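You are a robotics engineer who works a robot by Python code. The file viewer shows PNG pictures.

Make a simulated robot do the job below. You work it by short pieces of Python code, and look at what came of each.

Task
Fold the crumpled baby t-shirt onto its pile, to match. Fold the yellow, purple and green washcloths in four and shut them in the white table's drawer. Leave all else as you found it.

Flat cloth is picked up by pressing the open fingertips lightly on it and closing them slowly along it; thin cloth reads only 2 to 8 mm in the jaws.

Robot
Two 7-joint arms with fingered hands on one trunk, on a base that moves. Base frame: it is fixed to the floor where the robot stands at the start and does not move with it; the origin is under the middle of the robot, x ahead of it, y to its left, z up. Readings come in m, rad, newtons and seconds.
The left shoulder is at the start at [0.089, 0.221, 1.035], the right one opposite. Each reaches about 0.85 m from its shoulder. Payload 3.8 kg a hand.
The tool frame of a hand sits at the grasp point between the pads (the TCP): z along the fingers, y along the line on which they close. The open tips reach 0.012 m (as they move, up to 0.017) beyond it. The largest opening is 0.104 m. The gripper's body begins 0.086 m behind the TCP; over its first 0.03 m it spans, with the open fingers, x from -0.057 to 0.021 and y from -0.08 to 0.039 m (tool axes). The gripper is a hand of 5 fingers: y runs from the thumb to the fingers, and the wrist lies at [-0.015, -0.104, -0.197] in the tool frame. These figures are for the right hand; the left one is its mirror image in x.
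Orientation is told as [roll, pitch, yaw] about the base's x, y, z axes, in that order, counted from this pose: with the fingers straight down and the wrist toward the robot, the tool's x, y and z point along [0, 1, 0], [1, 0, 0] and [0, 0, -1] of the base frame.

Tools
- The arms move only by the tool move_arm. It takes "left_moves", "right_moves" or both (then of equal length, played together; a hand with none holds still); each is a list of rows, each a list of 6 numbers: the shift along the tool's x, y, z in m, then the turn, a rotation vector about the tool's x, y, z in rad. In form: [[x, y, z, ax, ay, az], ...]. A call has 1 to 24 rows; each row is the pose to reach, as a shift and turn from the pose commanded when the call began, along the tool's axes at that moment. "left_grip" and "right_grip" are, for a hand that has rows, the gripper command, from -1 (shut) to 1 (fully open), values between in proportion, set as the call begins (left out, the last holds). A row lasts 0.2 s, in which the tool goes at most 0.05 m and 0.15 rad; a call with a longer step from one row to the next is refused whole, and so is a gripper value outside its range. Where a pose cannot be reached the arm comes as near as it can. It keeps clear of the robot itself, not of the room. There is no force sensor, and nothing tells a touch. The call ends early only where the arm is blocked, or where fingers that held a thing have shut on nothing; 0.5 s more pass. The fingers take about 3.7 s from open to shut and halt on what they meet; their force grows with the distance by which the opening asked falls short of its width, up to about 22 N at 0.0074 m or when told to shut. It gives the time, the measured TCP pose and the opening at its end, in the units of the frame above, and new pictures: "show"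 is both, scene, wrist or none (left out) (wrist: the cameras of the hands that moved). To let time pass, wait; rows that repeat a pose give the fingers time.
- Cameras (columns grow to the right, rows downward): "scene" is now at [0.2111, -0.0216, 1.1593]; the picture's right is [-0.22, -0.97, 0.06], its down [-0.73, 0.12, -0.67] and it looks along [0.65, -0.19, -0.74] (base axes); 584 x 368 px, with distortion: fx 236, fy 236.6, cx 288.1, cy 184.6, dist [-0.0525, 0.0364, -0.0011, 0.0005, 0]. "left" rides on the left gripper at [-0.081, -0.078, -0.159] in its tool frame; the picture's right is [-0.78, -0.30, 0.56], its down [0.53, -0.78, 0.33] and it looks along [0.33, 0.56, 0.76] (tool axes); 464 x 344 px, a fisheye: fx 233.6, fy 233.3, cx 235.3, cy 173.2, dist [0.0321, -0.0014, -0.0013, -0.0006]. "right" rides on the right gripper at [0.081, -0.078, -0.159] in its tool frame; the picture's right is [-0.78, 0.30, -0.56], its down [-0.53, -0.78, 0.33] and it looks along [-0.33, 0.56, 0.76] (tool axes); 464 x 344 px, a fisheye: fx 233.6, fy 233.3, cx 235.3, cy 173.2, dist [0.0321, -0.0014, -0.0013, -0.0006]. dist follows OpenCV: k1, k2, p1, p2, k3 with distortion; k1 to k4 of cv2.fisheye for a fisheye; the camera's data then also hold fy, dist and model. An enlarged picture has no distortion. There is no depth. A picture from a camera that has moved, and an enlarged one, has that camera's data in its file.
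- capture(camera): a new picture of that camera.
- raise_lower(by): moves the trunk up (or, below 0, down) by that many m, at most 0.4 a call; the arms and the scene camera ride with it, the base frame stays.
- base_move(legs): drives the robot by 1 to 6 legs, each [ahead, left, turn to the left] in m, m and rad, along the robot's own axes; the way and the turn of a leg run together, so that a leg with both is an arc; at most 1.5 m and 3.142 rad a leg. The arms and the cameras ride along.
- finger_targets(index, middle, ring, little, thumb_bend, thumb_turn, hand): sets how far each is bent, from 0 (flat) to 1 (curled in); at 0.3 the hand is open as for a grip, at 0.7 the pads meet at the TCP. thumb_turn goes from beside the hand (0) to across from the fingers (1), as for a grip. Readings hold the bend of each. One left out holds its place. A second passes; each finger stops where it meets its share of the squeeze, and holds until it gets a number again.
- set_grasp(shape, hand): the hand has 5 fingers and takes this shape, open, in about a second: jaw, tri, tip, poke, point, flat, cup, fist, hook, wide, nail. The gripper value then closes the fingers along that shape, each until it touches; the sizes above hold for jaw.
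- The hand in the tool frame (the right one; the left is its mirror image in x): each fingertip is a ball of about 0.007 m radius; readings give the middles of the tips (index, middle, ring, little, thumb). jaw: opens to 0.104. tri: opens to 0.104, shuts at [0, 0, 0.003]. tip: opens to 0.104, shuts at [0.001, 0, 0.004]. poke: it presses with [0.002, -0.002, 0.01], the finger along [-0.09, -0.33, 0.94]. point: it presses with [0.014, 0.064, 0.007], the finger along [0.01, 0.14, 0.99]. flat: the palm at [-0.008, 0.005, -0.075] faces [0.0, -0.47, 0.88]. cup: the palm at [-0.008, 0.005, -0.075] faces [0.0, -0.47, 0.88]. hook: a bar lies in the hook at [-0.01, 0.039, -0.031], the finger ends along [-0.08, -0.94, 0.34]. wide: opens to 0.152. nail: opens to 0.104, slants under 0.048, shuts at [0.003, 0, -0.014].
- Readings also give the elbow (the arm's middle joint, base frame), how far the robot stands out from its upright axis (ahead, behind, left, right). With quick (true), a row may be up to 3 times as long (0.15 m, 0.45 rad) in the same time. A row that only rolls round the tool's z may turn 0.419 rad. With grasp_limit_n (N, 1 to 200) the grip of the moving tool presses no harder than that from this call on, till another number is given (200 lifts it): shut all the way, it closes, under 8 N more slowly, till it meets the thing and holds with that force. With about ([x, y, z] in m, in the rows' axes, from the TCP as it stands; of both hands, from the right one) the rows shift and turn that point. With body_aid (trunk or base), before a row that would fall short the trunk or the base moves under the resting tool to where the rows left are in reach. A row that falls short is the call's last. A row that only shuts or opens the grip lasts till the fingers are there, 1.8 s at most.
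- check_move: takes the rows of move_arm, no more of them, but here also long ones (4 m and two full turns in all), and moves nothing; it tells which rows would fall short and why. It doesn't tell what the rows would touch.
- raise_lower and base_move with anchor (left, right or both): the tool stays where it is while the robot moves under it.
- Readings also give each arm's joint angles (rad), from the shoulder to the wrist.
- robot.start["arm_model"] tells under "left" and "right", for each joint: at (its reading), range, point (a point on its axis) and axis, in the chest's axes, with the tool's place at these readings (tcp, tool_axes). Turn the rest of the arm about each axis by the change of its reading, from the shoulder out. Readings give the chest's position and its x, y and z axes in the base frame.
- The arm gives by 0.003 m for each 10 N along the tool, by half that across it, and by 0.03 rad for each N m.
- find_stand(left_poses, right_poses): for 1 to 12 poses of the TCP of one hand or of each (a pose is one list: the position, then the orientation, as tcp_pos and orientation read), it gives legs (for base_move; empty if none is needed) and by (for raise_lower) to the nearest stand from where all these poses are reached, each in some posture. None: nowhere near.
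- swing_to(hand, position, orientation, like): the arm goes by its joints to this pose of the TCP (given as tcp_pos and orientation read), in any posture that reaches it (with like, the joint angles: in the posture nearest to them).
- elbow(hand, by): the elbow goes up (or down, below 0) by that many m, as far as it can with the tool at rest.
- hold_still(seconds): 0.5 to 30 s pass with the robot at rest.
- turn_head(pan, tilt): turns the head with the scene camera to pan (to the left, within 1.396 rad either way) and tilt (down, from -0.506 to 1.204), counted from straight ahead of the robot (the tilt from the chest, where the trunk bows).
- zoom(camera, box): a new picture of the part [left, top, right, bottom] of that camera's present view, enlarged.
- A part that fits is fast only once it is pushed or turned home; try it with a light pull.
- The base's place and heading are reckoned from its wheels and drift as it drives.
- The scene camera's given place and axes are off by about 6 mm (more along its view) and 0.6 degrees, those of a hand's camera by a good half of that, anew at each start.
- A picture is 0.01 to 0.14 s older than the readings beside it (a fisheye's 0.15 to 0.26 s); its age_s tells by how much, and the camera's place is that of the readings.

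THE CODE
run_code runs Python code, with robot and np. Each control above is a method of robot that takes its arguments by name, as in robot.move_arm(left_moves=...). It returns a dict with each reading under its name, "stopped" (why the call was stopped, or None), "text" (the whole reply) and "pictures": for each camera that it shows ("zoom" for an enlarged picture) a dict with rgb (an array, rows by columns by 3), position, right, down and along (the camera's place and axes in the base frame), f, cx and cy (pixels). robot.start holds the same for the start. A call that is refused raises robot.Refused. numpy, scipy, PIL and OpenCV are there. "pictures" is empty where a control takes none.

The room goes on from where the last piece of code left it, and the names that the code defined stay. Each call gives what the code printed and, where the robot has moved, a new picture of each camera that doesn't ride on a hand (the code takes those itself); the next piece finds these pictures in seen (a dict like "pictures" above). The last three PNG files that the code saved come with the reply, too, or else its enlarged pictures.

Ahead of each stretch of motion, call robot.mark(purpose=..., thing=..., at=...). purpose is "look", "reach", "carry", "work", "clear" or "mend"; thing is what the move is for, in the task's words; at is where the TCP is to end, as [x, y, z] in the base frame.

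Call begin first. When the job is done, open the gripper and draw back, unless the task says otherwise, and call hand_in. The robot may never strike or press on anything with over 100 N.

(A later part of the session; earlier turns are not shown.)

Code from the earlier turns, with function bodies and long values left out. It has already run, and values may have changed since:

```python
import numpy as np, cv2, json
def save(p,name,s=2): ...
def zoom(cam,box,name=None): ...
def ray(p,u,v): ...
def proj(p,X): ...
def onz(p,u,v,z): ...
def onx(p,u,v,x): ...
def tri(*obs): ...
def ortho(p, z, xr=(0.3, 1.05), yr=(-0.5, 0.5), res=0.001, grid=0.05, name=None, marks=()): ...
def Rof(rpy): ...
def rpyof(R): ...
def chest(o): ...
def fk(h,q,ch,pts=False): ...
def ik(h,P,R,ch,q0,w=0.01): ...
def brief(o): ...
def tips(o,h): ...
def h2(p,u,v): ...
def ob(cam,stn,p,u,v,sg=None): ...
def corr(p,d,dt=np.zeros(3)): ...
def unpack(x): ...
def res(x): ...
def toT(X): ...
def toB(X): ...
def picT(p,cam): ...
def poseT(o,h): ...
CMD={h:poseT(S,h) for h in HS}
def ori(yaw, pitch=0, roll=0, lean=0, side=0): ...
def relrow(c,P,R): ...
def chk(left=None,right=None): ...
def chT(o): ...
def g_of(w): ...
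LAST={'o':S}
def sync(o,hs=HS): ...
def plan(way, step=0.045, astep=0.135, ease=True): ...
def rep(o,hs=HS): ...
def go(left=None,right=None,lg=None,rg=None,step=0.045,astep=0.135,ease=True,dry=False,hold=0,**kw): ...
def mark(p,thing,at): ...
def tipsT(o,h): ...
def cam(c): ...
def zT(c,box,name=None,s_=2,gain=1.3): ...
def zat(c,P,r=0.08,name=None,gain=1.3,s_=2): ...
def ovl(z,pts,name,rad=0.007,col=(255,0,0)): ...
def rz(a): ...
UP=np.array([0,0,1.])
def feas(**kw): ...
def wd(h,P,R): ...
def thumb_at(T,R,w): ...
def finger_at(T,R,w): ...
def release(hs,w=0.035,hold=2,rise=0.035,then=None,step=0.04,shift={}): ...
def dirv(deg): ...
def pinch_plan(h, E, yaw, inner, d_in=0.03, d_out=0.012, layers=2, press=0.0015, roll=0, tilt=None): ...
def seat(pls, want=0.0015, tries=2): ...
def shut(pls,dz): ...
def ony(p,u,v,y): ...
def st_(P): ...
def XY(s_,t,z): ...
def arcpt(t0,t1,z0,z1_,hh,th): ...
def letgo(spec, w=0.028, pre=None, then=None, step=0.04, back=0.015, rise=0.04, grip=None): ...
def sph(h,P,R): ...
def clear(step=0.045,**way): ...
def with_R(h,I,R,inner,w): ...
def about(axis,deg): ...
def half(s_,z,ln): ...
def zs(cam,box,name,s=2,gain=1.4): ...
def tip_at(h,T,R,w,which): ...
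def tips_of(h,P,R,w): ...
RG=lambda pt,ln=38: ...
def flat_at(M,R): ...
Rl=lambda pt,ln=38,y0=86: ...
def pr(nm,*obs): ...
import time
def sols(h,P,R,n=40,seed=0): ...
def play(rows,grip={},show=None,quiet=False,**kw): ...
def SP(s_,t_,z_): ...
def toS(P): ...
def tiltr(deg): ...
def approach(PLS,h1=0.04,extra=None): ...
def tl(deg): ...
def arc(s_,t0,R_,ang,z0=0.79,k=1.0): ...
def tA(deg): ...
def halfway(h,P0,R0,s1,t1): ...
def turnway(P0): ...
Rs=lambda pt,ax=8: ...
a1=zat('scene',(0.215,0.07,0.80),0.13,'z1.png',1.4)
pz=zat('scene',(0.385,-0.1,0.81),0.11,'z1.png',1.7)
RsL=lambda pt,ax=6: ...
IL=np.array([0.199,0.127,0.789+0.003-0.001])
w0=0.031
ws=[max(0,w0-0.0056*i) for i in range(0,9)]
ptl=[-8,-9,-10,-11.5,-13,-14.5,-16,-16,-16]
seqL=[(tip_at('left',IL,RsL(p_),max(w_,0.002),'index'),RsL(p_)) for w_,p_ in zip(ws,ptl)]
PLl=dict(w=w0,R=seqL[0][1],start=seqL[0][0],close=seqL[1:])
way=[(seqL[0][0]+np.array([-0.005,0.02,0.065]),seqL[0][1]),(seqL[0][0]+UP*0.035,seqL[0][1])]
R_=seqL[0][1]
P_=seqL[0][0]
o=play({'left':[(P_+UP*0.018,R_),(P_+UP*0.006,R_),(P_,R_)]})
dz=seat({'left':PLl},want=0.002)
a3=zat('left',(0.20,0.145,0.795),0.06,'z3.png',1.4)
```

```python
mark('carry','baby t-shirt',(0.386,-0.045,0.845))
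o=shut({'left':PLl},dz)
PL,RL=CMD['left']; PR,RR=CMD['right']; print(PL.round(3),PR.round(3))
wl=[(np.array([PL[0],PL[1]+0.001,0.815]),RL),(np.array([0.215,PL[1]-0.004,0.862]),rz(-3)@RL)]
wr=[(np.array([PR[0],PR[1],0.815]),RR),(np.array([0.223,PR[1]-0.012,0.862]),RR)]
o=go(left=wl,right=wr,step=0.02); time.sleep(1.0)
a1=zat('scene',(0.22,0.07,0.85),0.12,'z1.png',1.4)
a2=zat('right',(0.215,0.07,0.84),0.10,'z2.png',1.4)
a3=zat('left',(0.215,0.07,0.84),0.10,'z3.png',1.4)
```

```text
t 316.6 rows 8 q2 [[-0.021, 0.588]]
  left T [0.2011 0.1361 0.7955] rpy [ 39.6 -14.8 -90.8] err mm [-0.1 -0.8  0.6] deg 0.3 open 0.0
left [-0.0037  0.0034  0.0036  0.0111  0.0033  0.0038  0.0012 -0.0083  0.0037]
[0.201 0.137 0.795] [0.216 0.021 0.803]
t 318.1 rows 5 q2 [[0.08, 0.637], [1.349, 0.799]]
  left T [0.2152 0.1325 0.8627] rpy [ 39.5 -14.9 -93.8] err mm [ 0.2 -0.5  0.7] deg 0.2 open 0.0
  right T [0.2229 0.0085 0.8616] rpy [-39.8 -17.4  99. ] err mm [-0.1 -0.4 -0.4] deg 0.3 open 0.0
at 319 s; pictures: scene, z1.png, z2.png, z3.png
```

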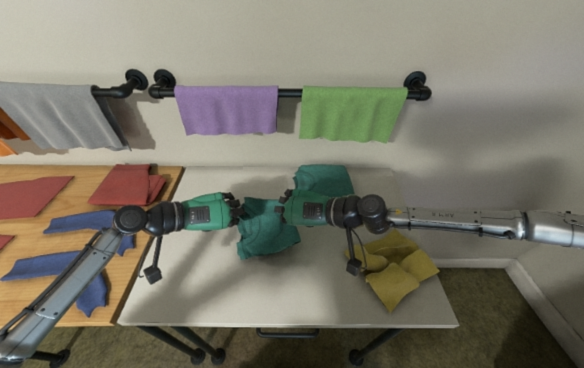

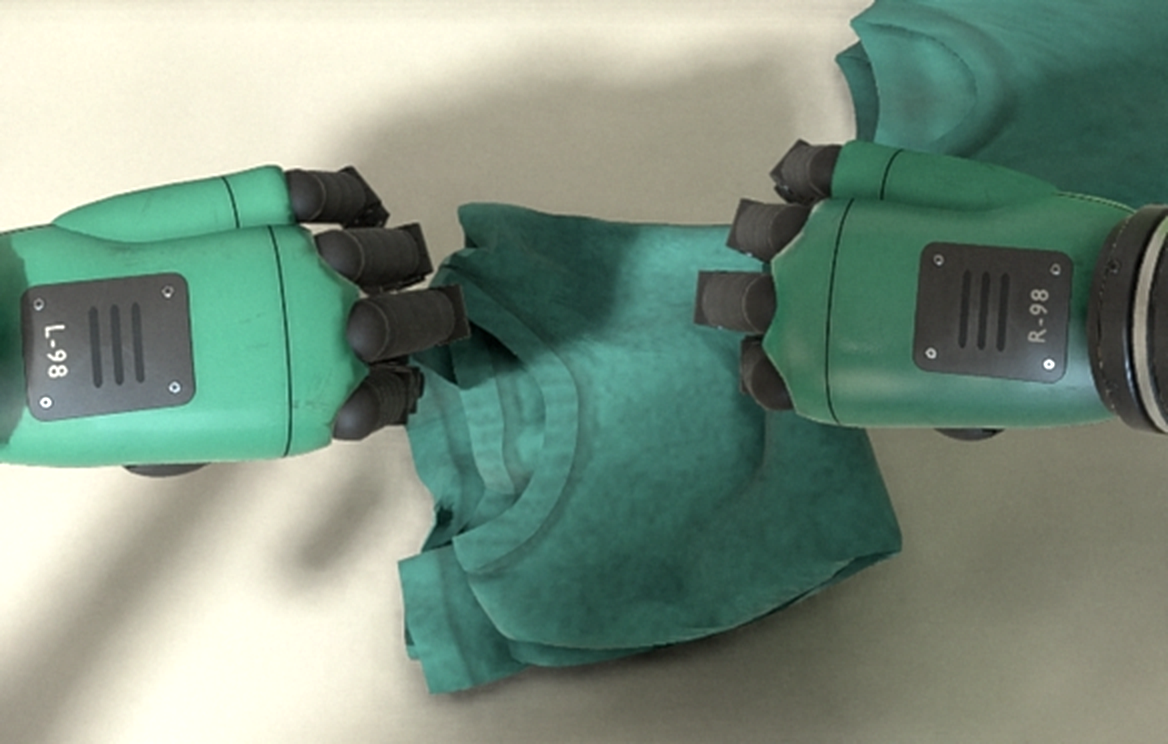

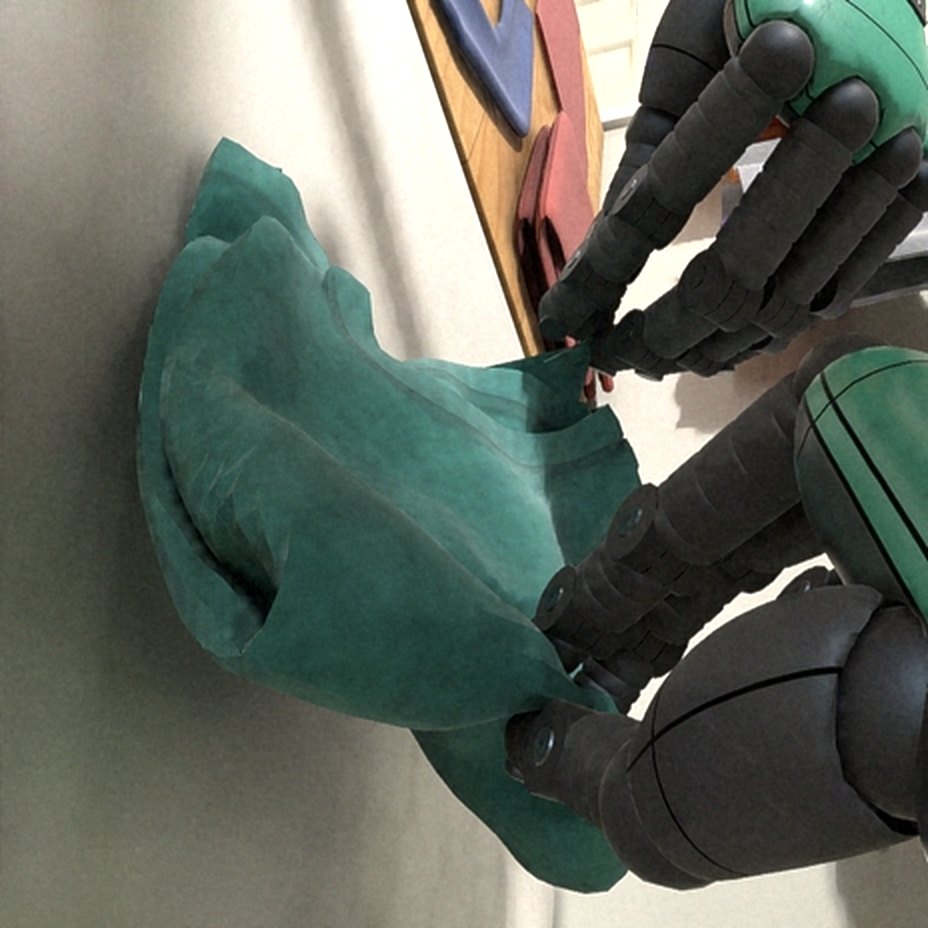

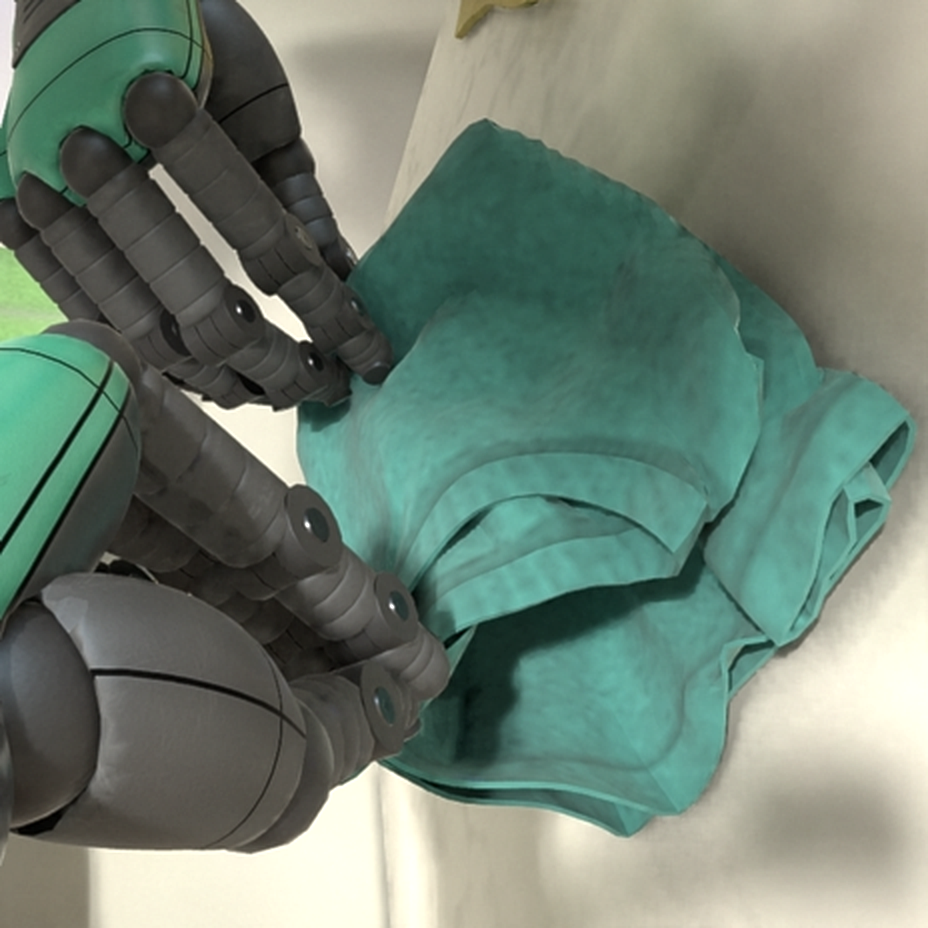

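```python
mark('mend','baby t-shirt',PL)
wl=[(np.array([0.203,0.139,0.825]),RL),(np.array([0.197,0.139,0.801]),RL)]
wr=[(np.array([0.219,0.016,0.823]),RR),(PR+np.array([0,-0.003,0]),RR)]
o=go(left=wl,right=wr,step=0.02)
o=letgo({'left':('thumb',(-0.2,1,0))},w=0.03,back=0.016,rise=0.035,grip=0.034); time.sleep(0.4)
a1=zat('scene',(0.215,0.08,0.80),0.12,'z1.png',1.4)
a2=zat('right',(0.215,0.08,0.80),0.10,'z2.png',1.4)
a3=zat('left',(0.205,0.12,0.795),0.085,'z3.png',1.4)
```

```text
t 320.1 rows 5 q2 [[-0.038, 0.593], [1.066, 0.735]]
  left T [0.1969 0.1387 0.8014] rpy [ 39.5 -15.1 -91. ] err mm [-0.1 -0.3  0.4] deg 0.1 open 0.0
  right T [0.2165 0.018  0.8038] rpy [-40.1 -17.6  99. ] err mm [0.4 0.1 1.1] deg 0.3 open 0.0
t 322.0 rows 7 q2 [[-0.056, 0.656]]
  left T [0.1922 0.1449 0.8404] rpy [ 39.4 -15.  -91. ] err mm [-0.4 -0.5  0.5] deg 0.1 open 0.0322
at 322 s; pictures: scene, z1.png, z2.png, z3.png
```

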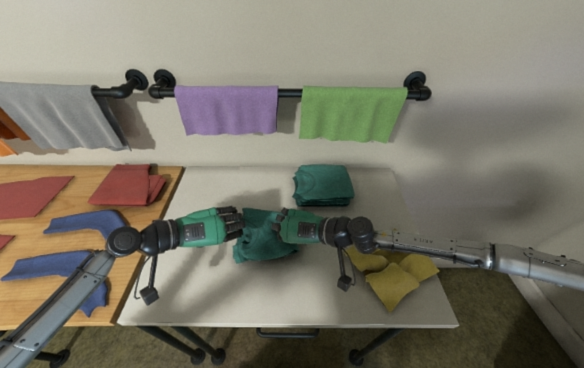

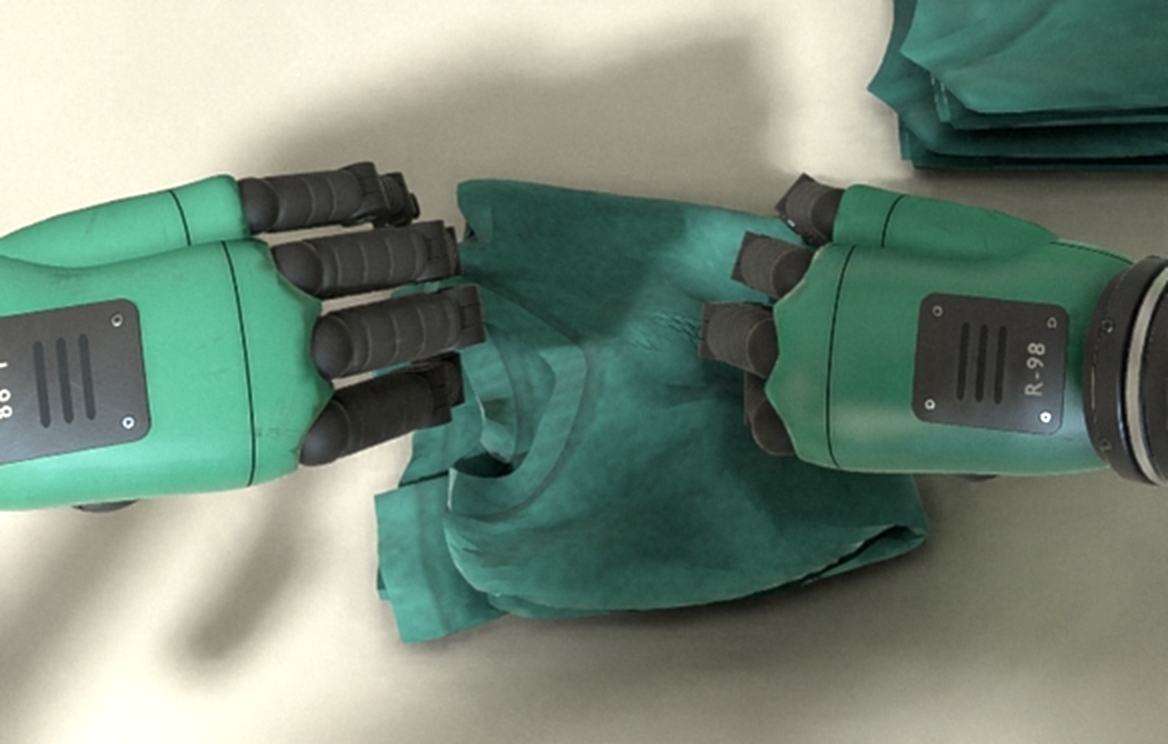

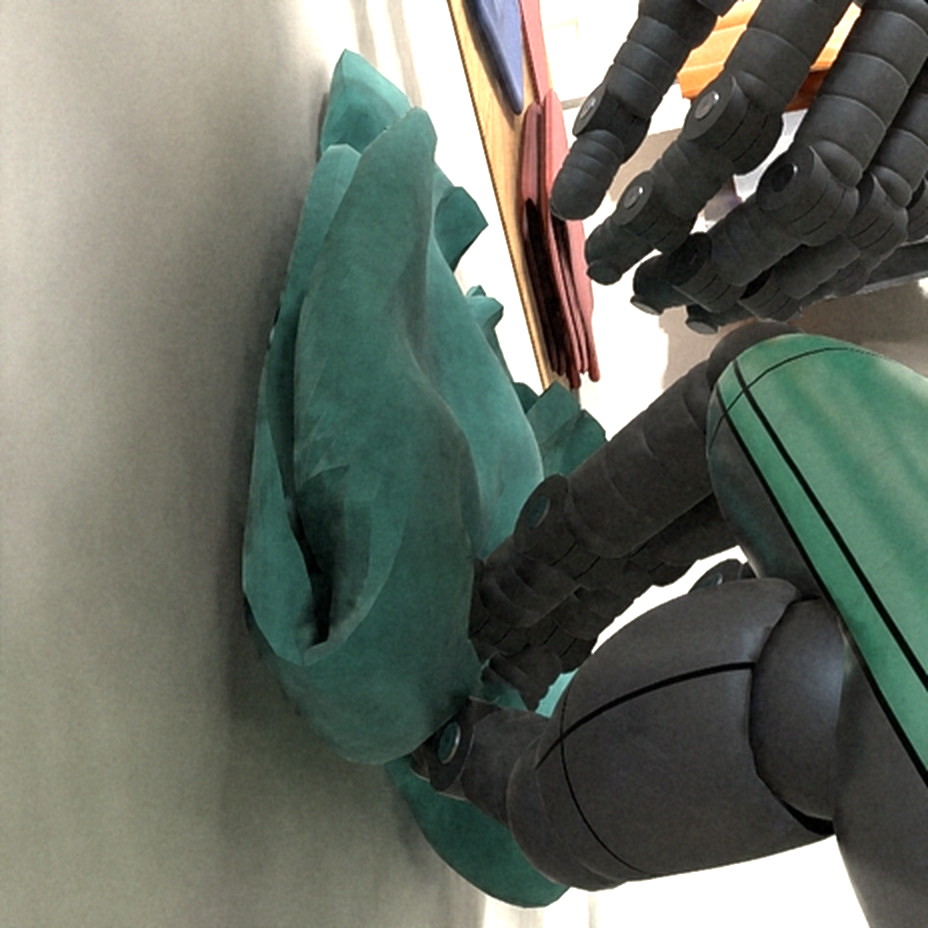

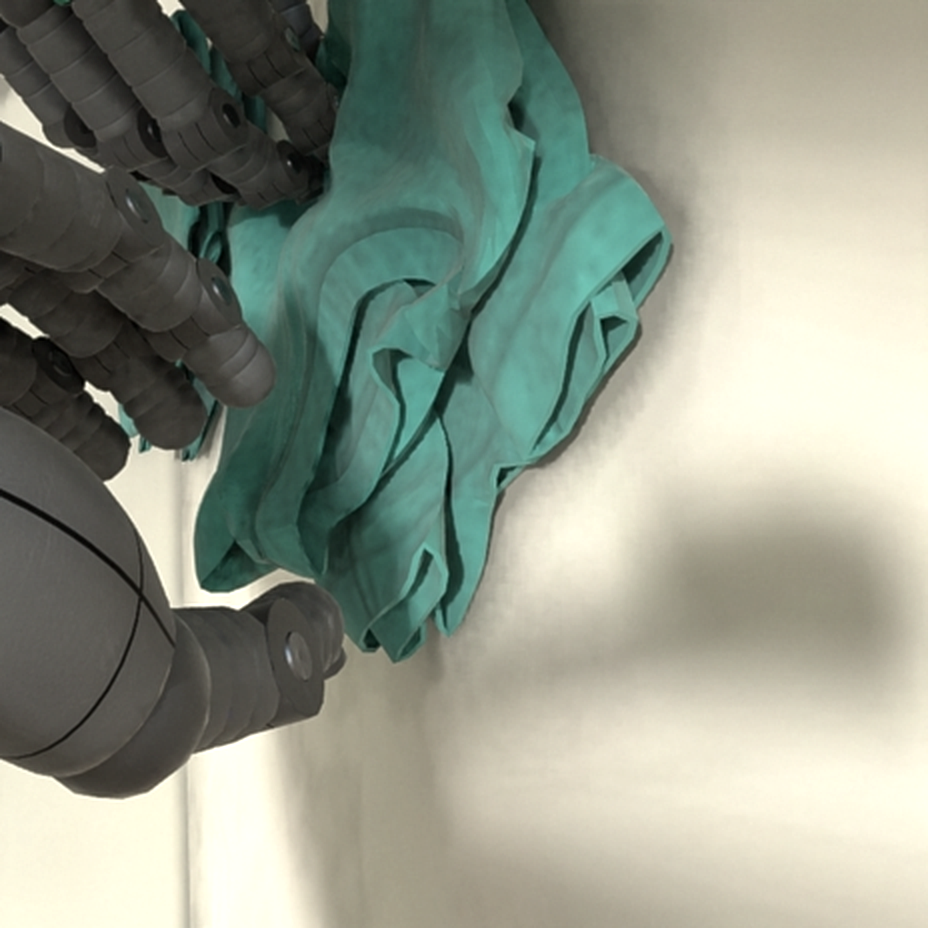

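```python
b3=zat('left',(0.19,0.14,0.79),0.045,'z3.png',1.4)
b1=zat('scene',(0.19,0.135,0.79),0.055,'z1.png',1.6)
```

```text
at 322 s; pictures: z3.png, z1.png
```

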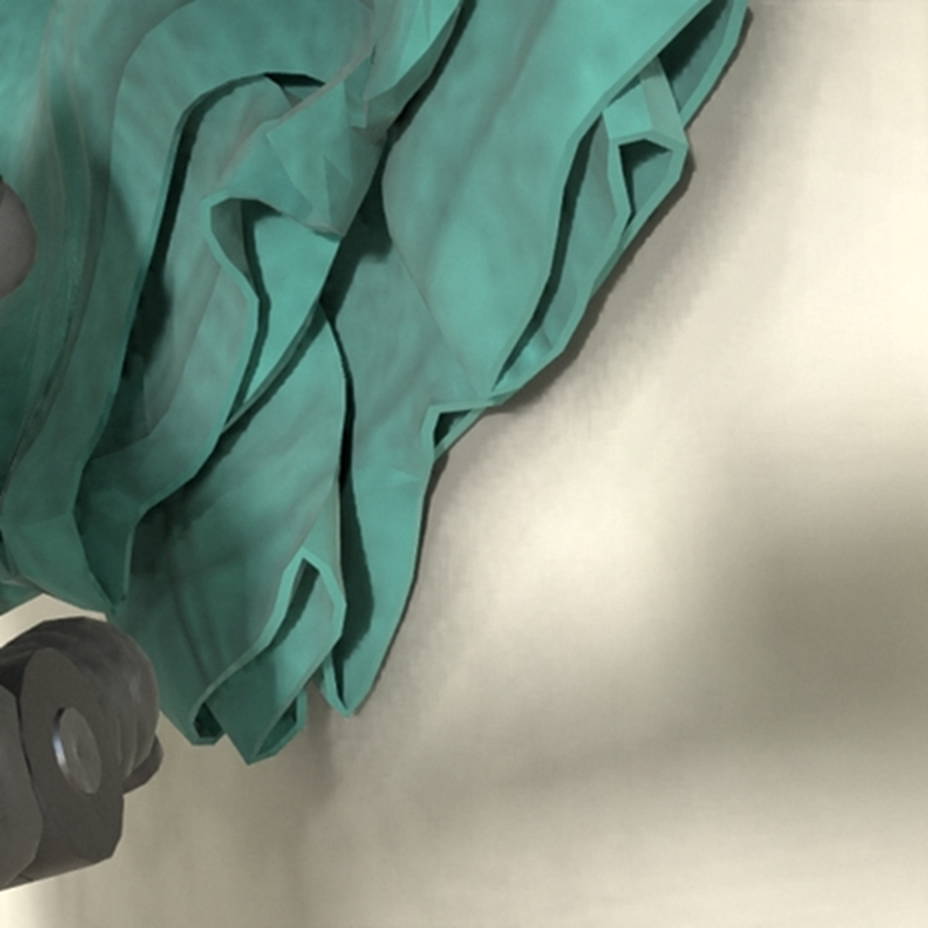

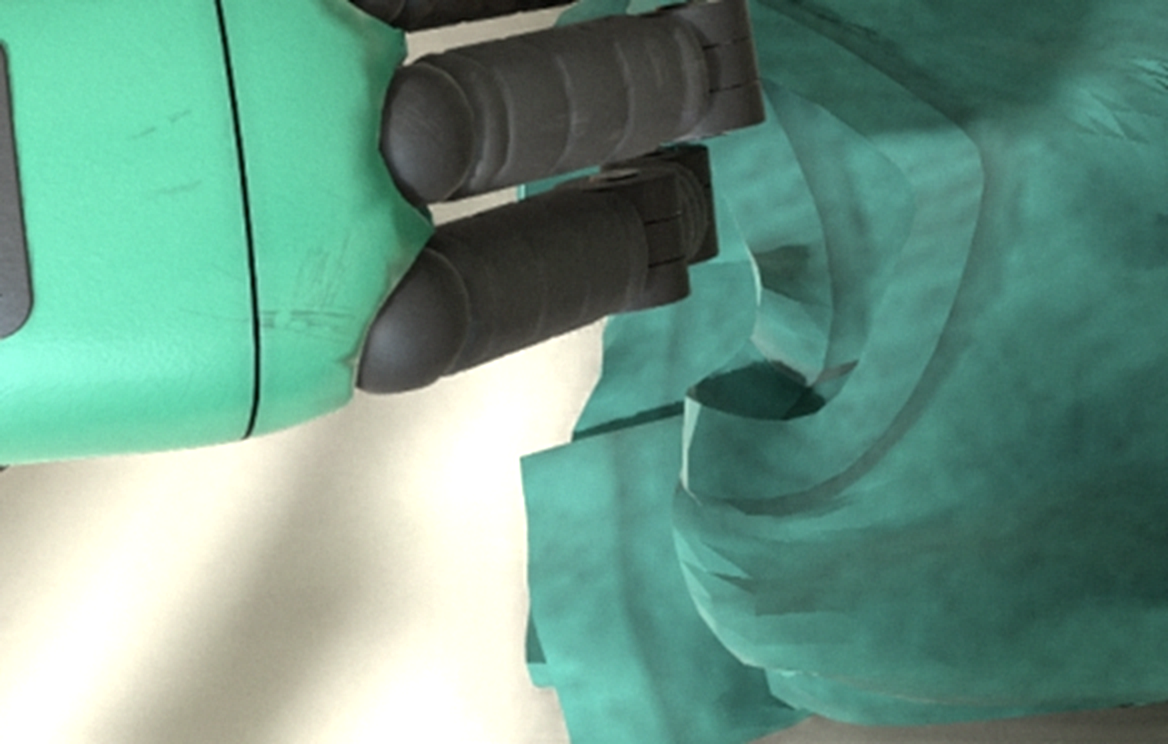

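```python
for uv in ((500,400),(435,460),(420,530),(400,620),(352,712)): print(uv,onz(b3,*uv,0.785).round(3))
print(onz(b1,604,340,0.785).round(3),onz(b1,575,435,0.785).round(3))
from scipy.optimize import brentq
def scoop(h,I,Rfun,w0,dth,n_extra=3):
    # index stands at I; the pitch keeps the thumb dth above the index tip
    ws=[w0-0.0056*i for i in range(int(np.ceil(w0/0.0056)))]+[0.0]*n_extra; out=[]
    for w_ in ws:
        w_=max(w_,0.002)
        f=lambda pt: (lambda T: T[2][2]-T[0][2]-dth)(tips_of(h,np.zeros(3),Rfun(pt),w_))
        pt=brentq(f,-45,20); pt=max(pt,-24); R=Rfun(pt); out.append((tip_at(h,I,R,w_,'index'),R))
    return dict(w=w0,R=out[0][1],start=out[0][0],close=out[1:])
PLl=scoop('left',np.array([0.194,0.099,0.7915]),lambda pt: RsL(pt,3),0.025,-0.002)
print(tips_of('left',PLl['start'],PLl['R'],0.025).round(3),tips_of('left',*PLl['close'][-1],0).round(3))
clear(left=[(PLl['start']+UP*0.03,PLl['R']),(PLl['start'],PLl['R']),PLl['close'][-1]])
```

```text
(500, 400) [0.183 0.14  0.785]
(435, 460) [0.197 0.138 0.785]
(420, 530) [0.204 0.143 0.785]
(400, 620) [0.212 0.15  0.785]
(352, 712) [0.227 0.154 0.785]
[0.199 0.137 0.785] [0.183 0.139 0.785]
[[0.194 0.099 0.792]
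 [0.207 0.101 0.802]
 [0.198 0.139 0.79 ]] [[0.194 0.1   0.791]
 [0.207 0.102 0.802]
 [0.201 0.115 0.79 ]]
hands 0.005 1 [1, 1] rail/cloths (0.195, 4, 9) table (0.009, 4, 7) rows 5
at 322 s; pictures: none, as the robot has not moved
```

```python
PLl=scoop('left',np.array([0.194,0.098,0.7915]),lambda pt: RsL(pt,3),0.0225,-0.002)
mark('mend','baby t-shirt',PLl['start'])
P_,R_=PLl['start'],PLl['R']
r1=plan({'left':[(P_+UP*0.035+np.array([0,0.004,0]),R_),(P_+UP*0.014,R_)]},0.015,ease=False)
o=play({'left':r1['left']+[(P_+UP*0.005,R_),(P_,R_)]},{'left':PLl['w']}); dz=seat({'left':PLl},want=0.0025)
print(tipsT(LAST['o'],'left').round(3))
b3=zat('left',(0.197,0.125,0.79),0.045,'z3.png',1.4)
```

```text
t 323.5 rows 6 q2 [[0.003, 0.593]]
  left T [0.1965 0.117  0.7961] rpy [ 38.7 -10.1 -89.6] err mm [ 0.4 -0.7  1.1] deg 0.3 open 0.0217
touch mm {'left': np.float64(1.1)} shift {'left': np.float64(-1.4)}
[[0.194 0.098 0.793]
 [0.208 0.099 0.803]
 [0.218 0.101 0.816]
 [0.223 0.103 0.835]
 [0.199 0.135 0.791]]
at 324 s; pictures: scene, z3.png
```

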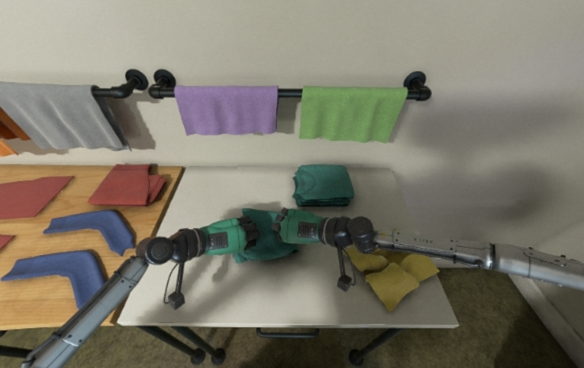

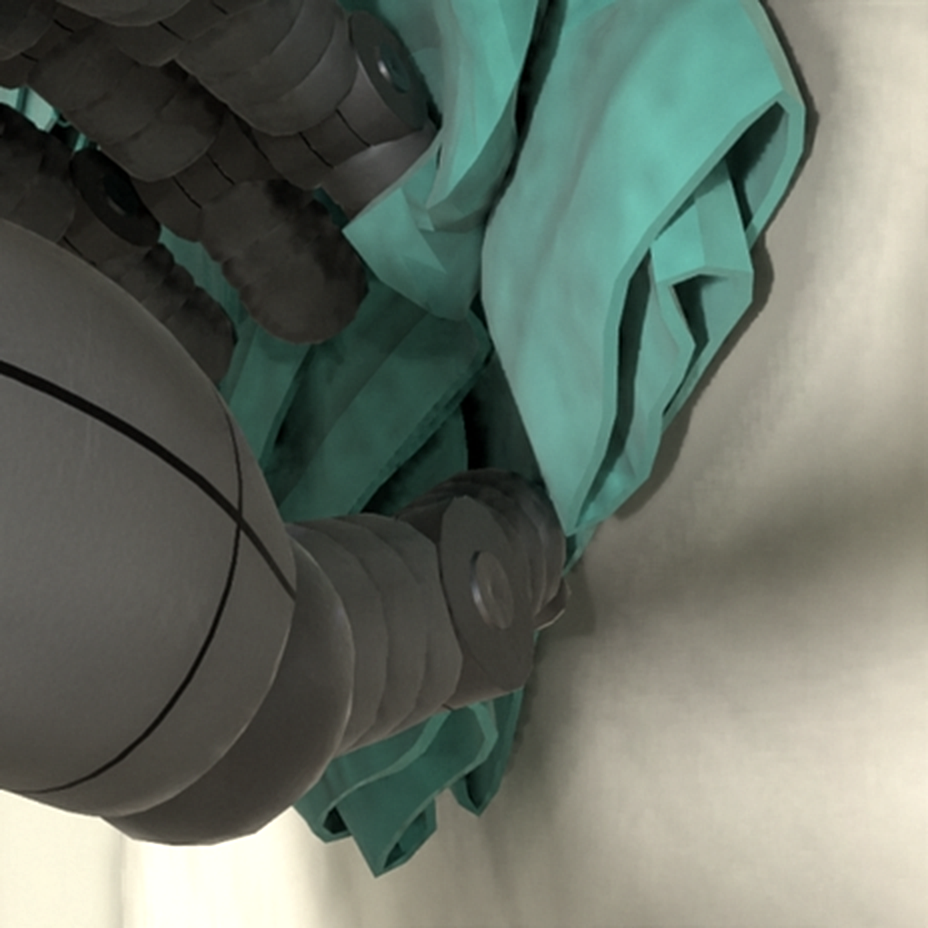

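```python
o=shut({'left':PLl},dz)
PL,RL=CMD['left']; PR,RR=CMD['right']; print(PL.round(3),PR.round(3))
wl=[(np.array([PL[0],PL[1]+0.004,0.812]),RL),(np.array([PL[0]+0.004,PL[1]+0.010,0.832]),RL)]
wr=[(np.array([PR[0],PR[1],0.814]),RR),(np.array([PR[0],PR[1]-0.002,0.832]),RR)]
o=go(left=wl,right=wr,step=0.015); time.sleep(0.6)
a1=zat('scene',(0.21,0.07,0.82),0.12,'z1.png',1.4)
a2=zat('right',(0.21,0.06,0.82),0.09,'z2.png',1.4)
a3=zat('left',(0.205,0.10,0.815),0.08,'z3.png',1.4)
```

```text
t 325.4 rows 7 q2 [[0.042, 0.548]]
  left T [0.1982 0.1075 0.7965] rpy [ 41.3 -20.9 -99.3] err mm [ 0.6 -0.5  3. ] deg 0.3 open 0.0
left [-0.0076  0.0047  0.0055  0.0104  0.0023  0.0042  0.0021 -0.0038  0.003 ]
[0.198 0.108 0.793] [0.216 0.018 0.803]
t 326.7 rows 4 q2 [[0.049, 0.6], [1.21, 0.768]]
  left T [0.2015 0.1174 0.832 ] rpy [ 41.1 -21.2 -99.3] err mm [-0.1 -0.6  0. ] deg 0.2 open 0.0
  right T [0.2157 0.0156 0.8311] rpy [-39.8 -17.5  98.9] err mm [-0.3 -0.3 -0.9] deg 0.4 open 0.0
at 327 s; pictures: scene, z1.png, z2.png, z3.png
```

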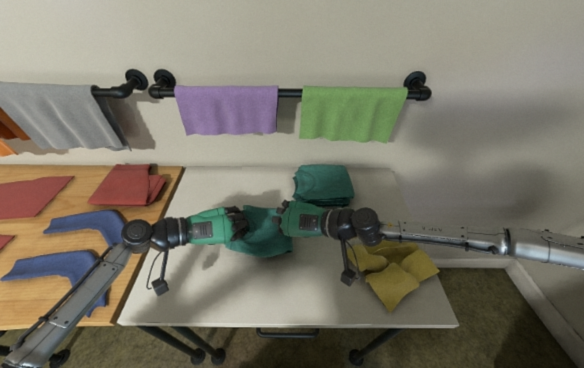

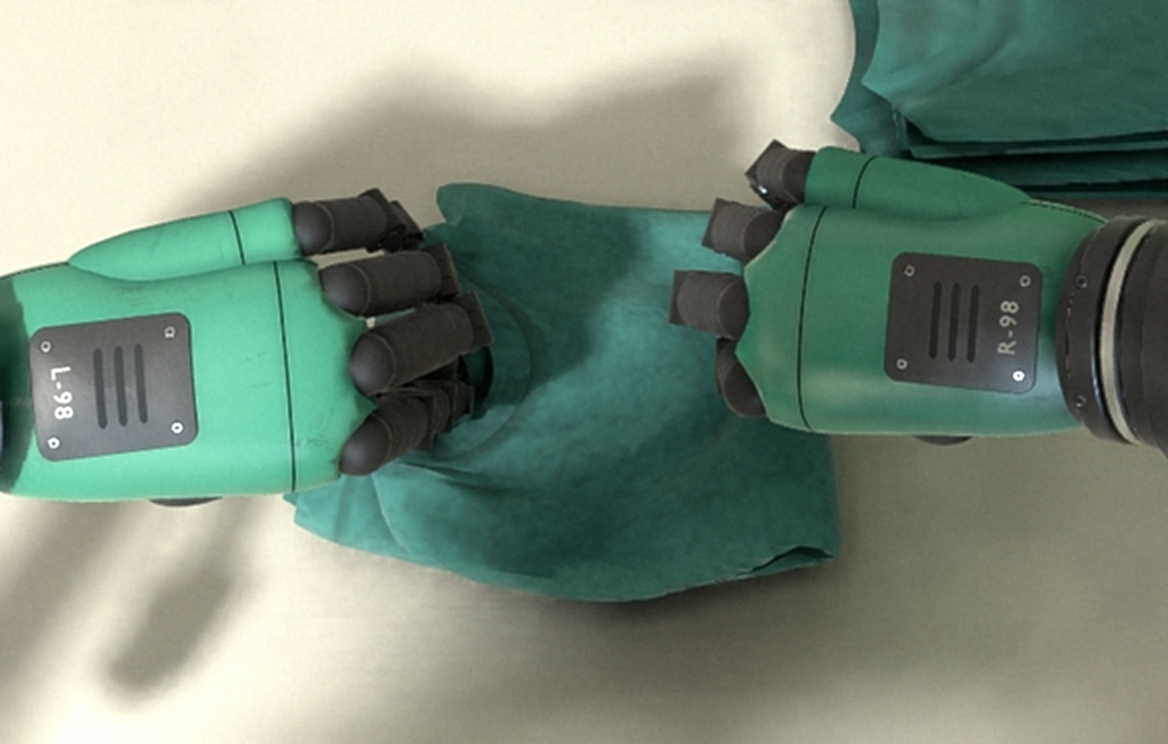

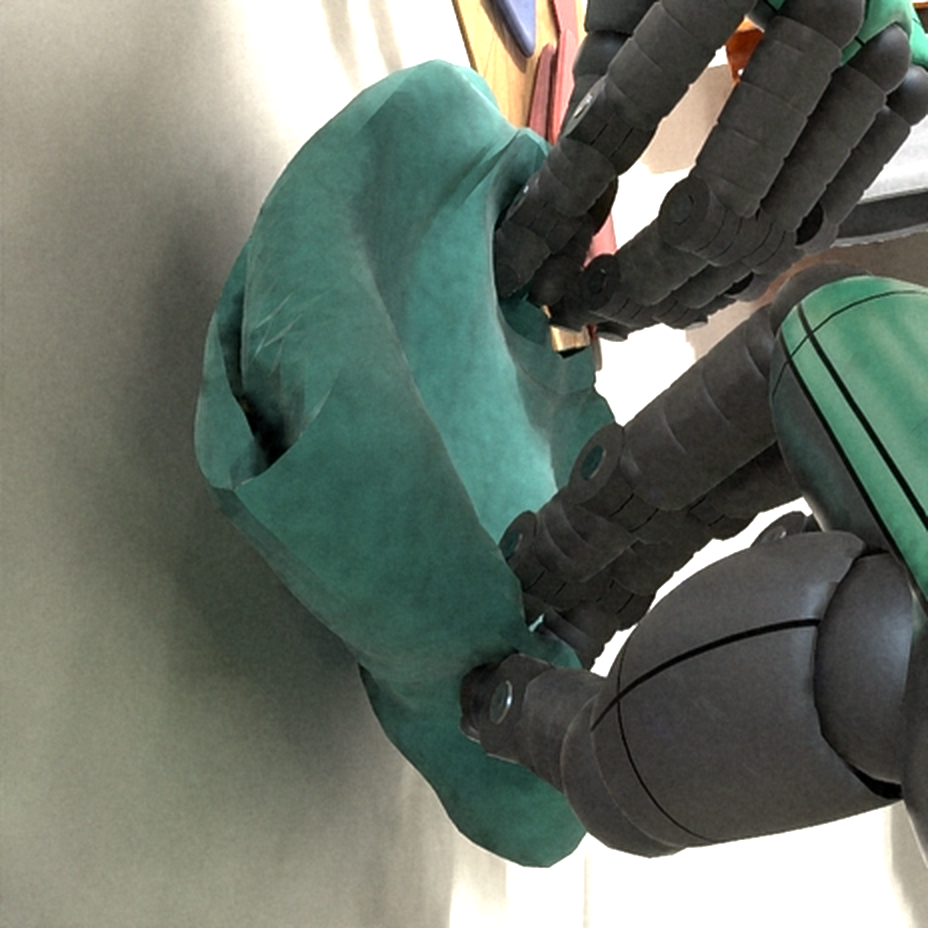

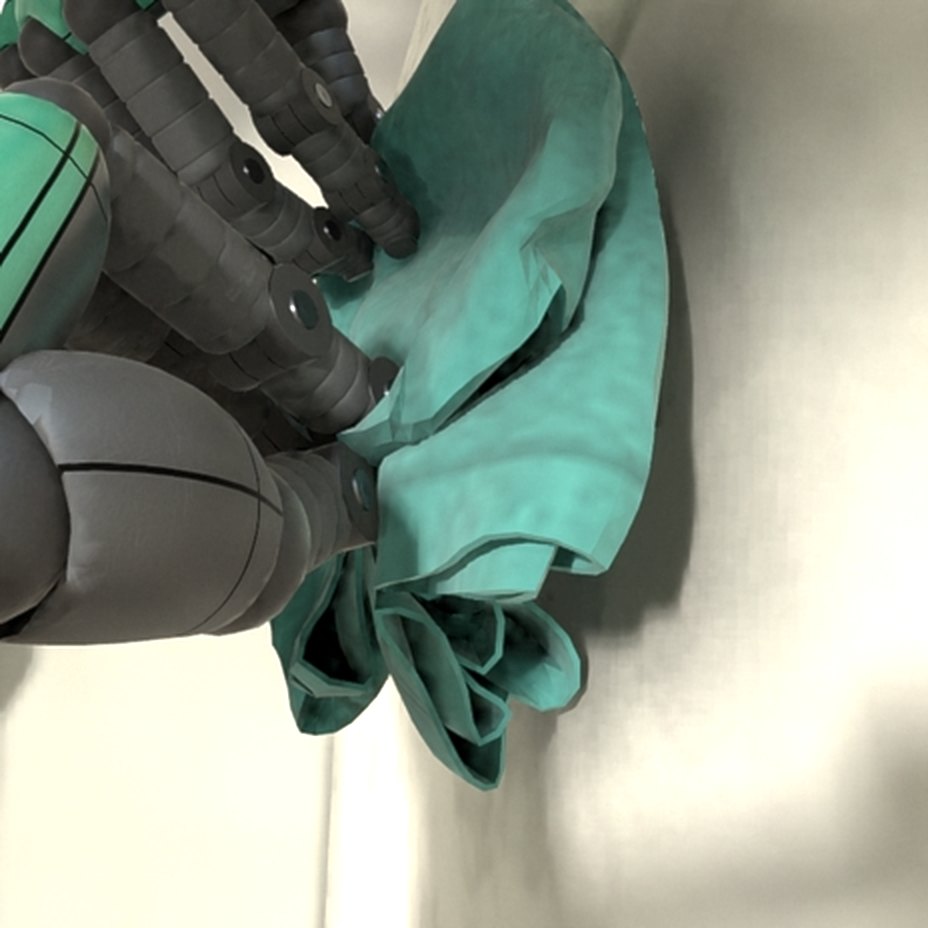

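```python
import inspect
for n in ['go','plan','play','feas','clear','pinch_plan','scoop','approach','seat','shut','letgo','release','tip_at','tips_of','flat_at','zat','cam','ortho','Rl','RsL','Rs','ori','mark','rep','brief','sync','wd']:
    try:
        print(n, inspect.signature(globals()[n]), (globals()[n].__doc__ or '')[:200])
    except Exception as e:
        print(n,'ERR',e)
from PIL import Image
p=robot.capture(camera='scene')
pic=p['pictures']['scene']
Image.fromarray(pic['rgb']).resize((1168,736),Image.LANCZOS).save('s.png')
for h in ['left','right']:
    p=robot.capture(camera=h)
    Image.fromarray(p['pictures'][h]['rgb']).resize((928,688),Image.LANCZOS).save(h+'.png')
print(CMD)
```

```text
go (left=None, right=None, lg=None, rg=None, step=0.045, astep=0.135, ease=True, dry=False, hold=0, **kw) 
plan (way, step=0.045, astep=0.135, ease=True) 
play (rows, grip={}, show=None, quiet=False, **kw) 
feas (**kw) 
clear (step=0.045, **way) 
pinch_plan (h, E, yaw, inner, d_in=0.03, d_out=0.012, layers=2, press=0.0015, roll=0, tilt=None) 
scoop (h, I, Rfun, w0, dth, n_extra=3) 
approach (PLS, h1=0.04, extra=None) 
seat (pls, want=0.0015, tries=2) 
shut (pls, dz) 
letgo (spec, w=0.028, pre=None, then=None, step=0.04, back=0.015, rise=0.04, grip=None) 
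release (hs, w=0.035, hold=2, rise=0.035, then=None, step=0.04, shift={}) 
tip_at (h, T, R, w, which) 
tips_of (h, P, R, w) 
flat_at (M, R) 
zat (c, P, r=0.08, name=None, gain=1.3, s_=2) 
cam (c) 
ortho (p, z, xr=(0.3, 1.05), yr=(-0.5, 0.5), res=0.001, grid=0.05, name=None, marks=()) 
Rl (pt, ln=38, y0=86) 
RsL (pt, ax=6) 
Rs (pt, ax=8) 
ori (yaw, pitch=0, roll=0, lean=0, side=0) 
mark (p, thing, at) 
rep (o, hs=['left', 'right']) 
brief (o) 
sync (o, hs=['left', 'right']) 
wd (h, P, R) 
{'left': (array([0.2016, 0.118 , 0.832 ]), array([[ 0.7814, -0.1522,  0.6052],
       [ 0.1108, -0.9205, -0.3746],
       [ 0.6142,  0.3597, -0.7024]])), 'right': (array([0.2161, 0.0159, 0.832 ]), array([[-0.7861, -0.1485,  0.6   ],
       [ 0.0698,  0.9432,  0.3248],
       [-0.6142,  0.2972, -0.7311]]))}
at 327 s; pictures: s.png, left.png, right.png
```

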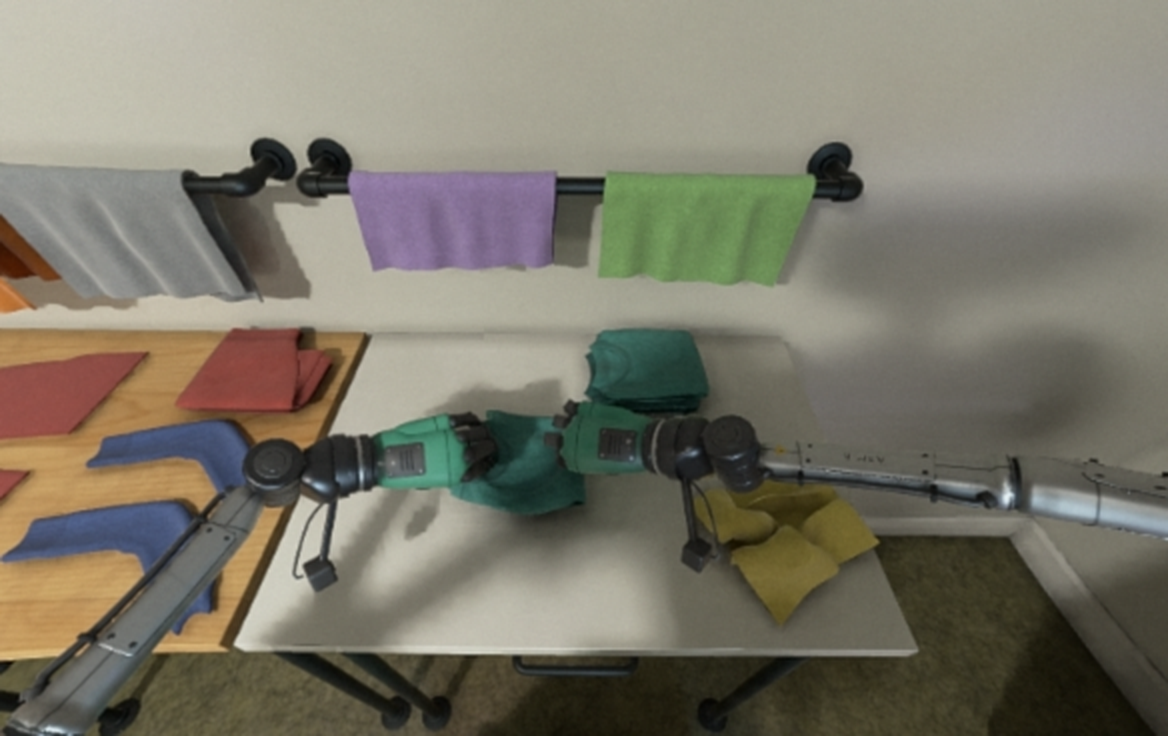

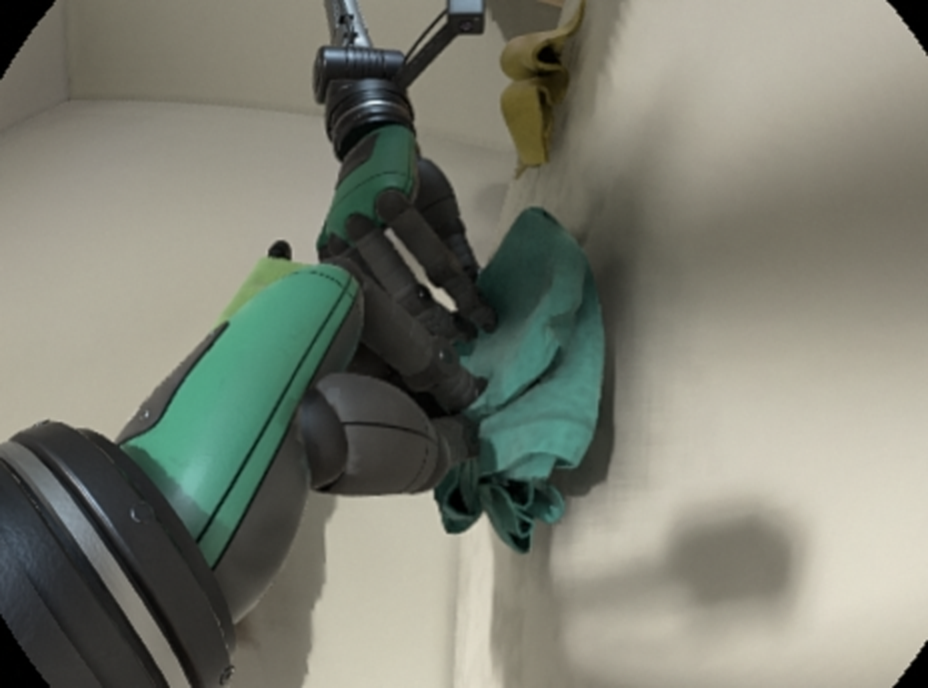

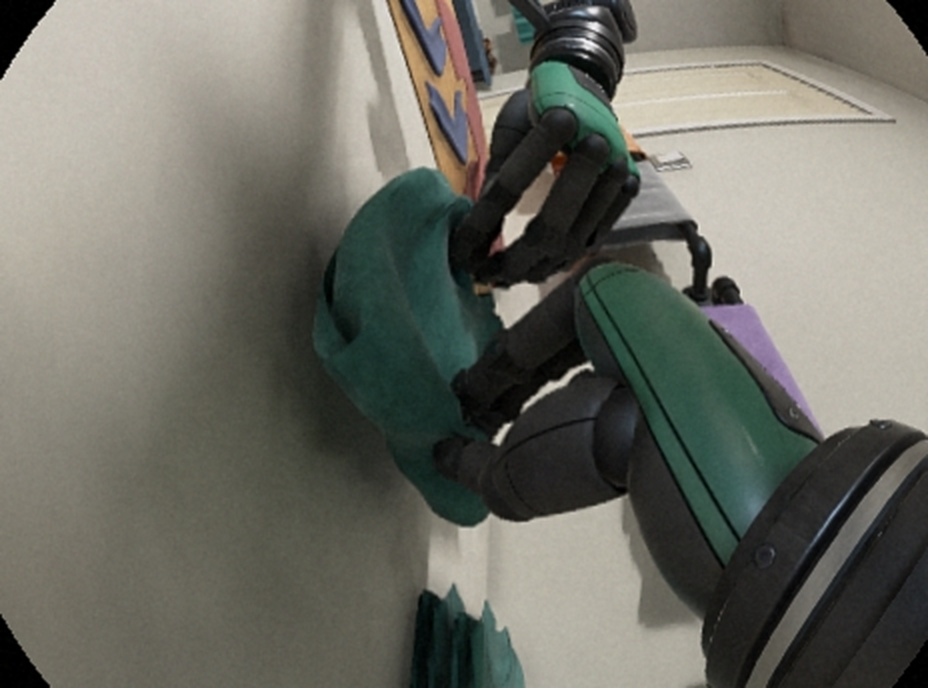

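```python
PL,RL_=CMD['left']; PR,RR_=CMD['right']
dq=rz(-7) if True else None
print(dq)
mid=(PL+PR)/2
def pair(c,ang,gap=0.0):
    Q=rz(ang)
    a=Q@(PL-mid); b=Q@(PR-mid); n=(a-b)/np.linalg.norm(a-b)
    return (np.array(c)+a+n*gap/2,Q@RL_),(np.array(c)+b-n*gap/2,Q@RR_)
w1=pair([0.215,0.06,0.878],-4,0.002)
w2=pair([0.33,-0.06,0.888],-7,0.004)
w3=pair([0.387,-0.104,0.875],-7,0.004)
w4=pair([0.387,-0.104,0.845],-7,0.004)
Wl=[w[0] for w in (w1,w2,w3,w4)]; Wr=[w[1] for w in (w1,w2,w3,w4)]
for a,b in zip(Wl,Wr): print(a[0],b[0],wd('left',*a),wd('right',*b))
print(feas(left=Wl,right=Wr))
print(clear(left=Wl,right=Wr))
```

```text
[[ 0.9925  0.1219  0.    ]
 [-0.1219  0.9925 -0.    ]
 [-0.      0.      1.    ]]
[0.2113 0.1124 0.878 ] [0.2187 0.0076 0.878 ] 0.424 0.406
[ 0.329  -0.0065  0.888 ] [ 0.331  -0.1135  0.888 ] 0.529 0.49
[ 0.386  -0.0505  0.875 ] [ 0.388  -0.1575  0.875 ] 0.592 0.553
[ 0.386  -0.0505  0.845 ] [ 0.388  -0.1575  0.845 ] 0.604 0.565
True
hands 0.019 0 [1, 1] rail/cloths (0.018, 7, 2) table (0.059, 8, 7) rows 9
None
at 327 s; pictures: scene
```

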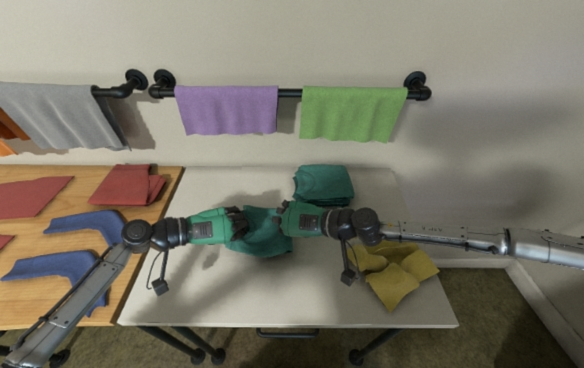

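```python
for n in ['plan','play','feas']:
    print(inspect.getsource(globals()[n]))
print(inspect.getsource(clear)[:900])
def shots(hs=('left','right'),gain=1.25):
    for h in hs:
        p=robot.capture(camera=h)['pictures'][h]
        im=np.clip(p['rgb'].astype(float)*gain,0,255).astype(np.uint8)
        Image.fromarray(im).resize((928,688),Image.LANCZOS).save(h+'.png')
mark('carry','baby t-shirt',[0.387,-0.104,0.845])
o=go(left=[Wl[0]],right=[Wr[0]],step=0.015)
shots()
zat('scene',[0.21,0.06,0.85],0.13,'z1.png')
```

```text
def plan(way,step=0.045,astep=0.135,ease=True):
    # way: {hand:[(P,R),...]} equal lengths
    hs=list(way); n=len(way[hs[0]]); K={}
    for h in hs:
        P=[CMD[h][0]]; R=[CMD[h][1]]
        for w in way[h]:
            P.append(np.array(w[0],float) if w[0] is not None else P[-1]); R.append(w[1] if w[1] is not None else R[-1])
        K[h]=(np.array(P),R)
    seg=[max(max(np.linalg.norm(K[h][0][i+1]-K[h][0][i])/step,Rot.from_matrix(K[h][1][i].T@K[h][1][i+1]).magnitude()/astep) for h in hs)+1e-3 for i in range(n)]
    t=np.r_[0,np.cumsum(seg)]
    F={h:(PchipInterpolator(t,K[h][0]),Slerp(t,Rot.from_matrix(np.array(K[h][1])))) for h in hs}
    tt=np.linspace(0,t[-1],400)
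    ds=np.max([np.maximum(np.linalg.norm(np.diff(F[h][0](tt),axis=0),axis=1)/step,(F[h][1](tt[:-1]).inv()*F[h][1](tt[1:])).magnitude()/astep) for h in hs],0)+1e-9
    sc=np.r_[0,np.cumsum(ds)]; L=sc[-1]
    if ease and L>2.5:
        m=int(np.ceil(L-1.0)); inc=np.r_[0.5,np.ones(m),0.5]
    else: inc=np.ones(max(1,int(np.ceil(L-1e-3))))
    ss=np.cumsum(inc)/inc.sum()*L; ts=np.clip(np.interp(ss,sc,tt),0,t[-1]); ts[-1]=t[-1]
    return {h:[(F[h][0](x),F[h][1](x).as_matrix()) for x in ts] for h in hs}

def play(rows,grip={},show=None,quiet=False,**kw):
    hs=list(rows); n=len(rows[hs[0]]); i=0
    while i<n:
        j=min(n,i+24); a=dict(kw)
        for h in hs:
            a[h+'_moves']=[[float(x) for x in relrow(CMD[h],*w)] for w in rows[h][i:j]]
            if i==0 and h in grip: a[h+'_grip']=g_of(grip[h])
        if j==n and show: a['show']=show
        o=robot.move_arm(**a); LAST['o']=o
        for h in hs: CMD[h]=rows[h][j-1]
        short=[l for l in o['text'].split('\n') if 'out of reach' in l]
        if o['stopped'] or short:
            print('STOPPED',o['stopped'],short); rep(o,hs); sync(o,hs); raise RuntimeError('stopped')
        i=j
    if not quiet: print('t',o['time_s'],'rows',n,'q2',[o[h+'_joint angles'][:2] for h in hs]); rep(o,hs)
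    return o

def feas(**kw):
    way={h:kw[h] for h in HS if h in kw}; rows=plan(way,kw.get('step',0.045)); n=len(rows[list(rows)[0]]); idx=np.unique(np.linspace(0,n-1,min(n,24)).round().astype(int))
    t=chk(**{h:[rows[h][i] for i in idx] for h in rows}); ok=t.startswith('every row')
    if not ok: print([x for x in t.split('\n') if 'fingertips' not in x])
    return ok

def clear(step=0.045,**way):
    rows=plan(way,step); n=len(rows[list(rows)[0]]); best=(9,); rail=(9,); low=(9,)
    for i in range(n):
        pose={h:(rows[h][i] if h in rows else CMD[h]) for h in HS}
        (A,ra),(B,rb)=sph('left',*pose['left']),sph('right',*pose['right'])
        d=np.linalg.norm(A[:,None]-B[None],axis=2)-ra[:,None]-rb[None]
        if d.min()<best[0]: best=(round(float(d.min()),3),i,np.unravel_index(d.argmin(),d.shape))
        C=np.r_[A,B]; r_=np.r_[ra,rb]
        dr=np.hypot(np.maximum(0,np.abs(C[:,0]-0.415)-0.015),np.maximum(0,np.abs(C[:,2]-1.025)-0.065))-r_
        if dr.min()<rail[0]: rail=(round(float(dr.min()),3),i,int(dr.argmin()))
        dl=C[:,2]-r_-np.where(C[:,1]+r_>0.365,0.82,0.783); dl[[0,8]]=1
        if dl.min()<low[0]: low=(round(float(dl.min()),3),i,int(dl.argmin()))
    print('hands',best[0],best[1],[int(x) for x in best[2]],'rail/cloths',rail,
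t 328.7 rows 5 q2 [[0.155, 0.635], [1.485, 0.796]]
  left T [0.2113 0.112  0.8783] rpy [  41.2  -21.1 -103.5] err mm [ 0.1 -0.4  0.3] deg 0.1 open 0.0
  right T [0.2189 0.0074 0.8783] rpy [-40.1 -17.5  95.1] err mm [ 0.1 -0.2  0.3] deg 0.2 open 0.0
at 330 s; pictures: scene, left.png, right.png, z1.png
```

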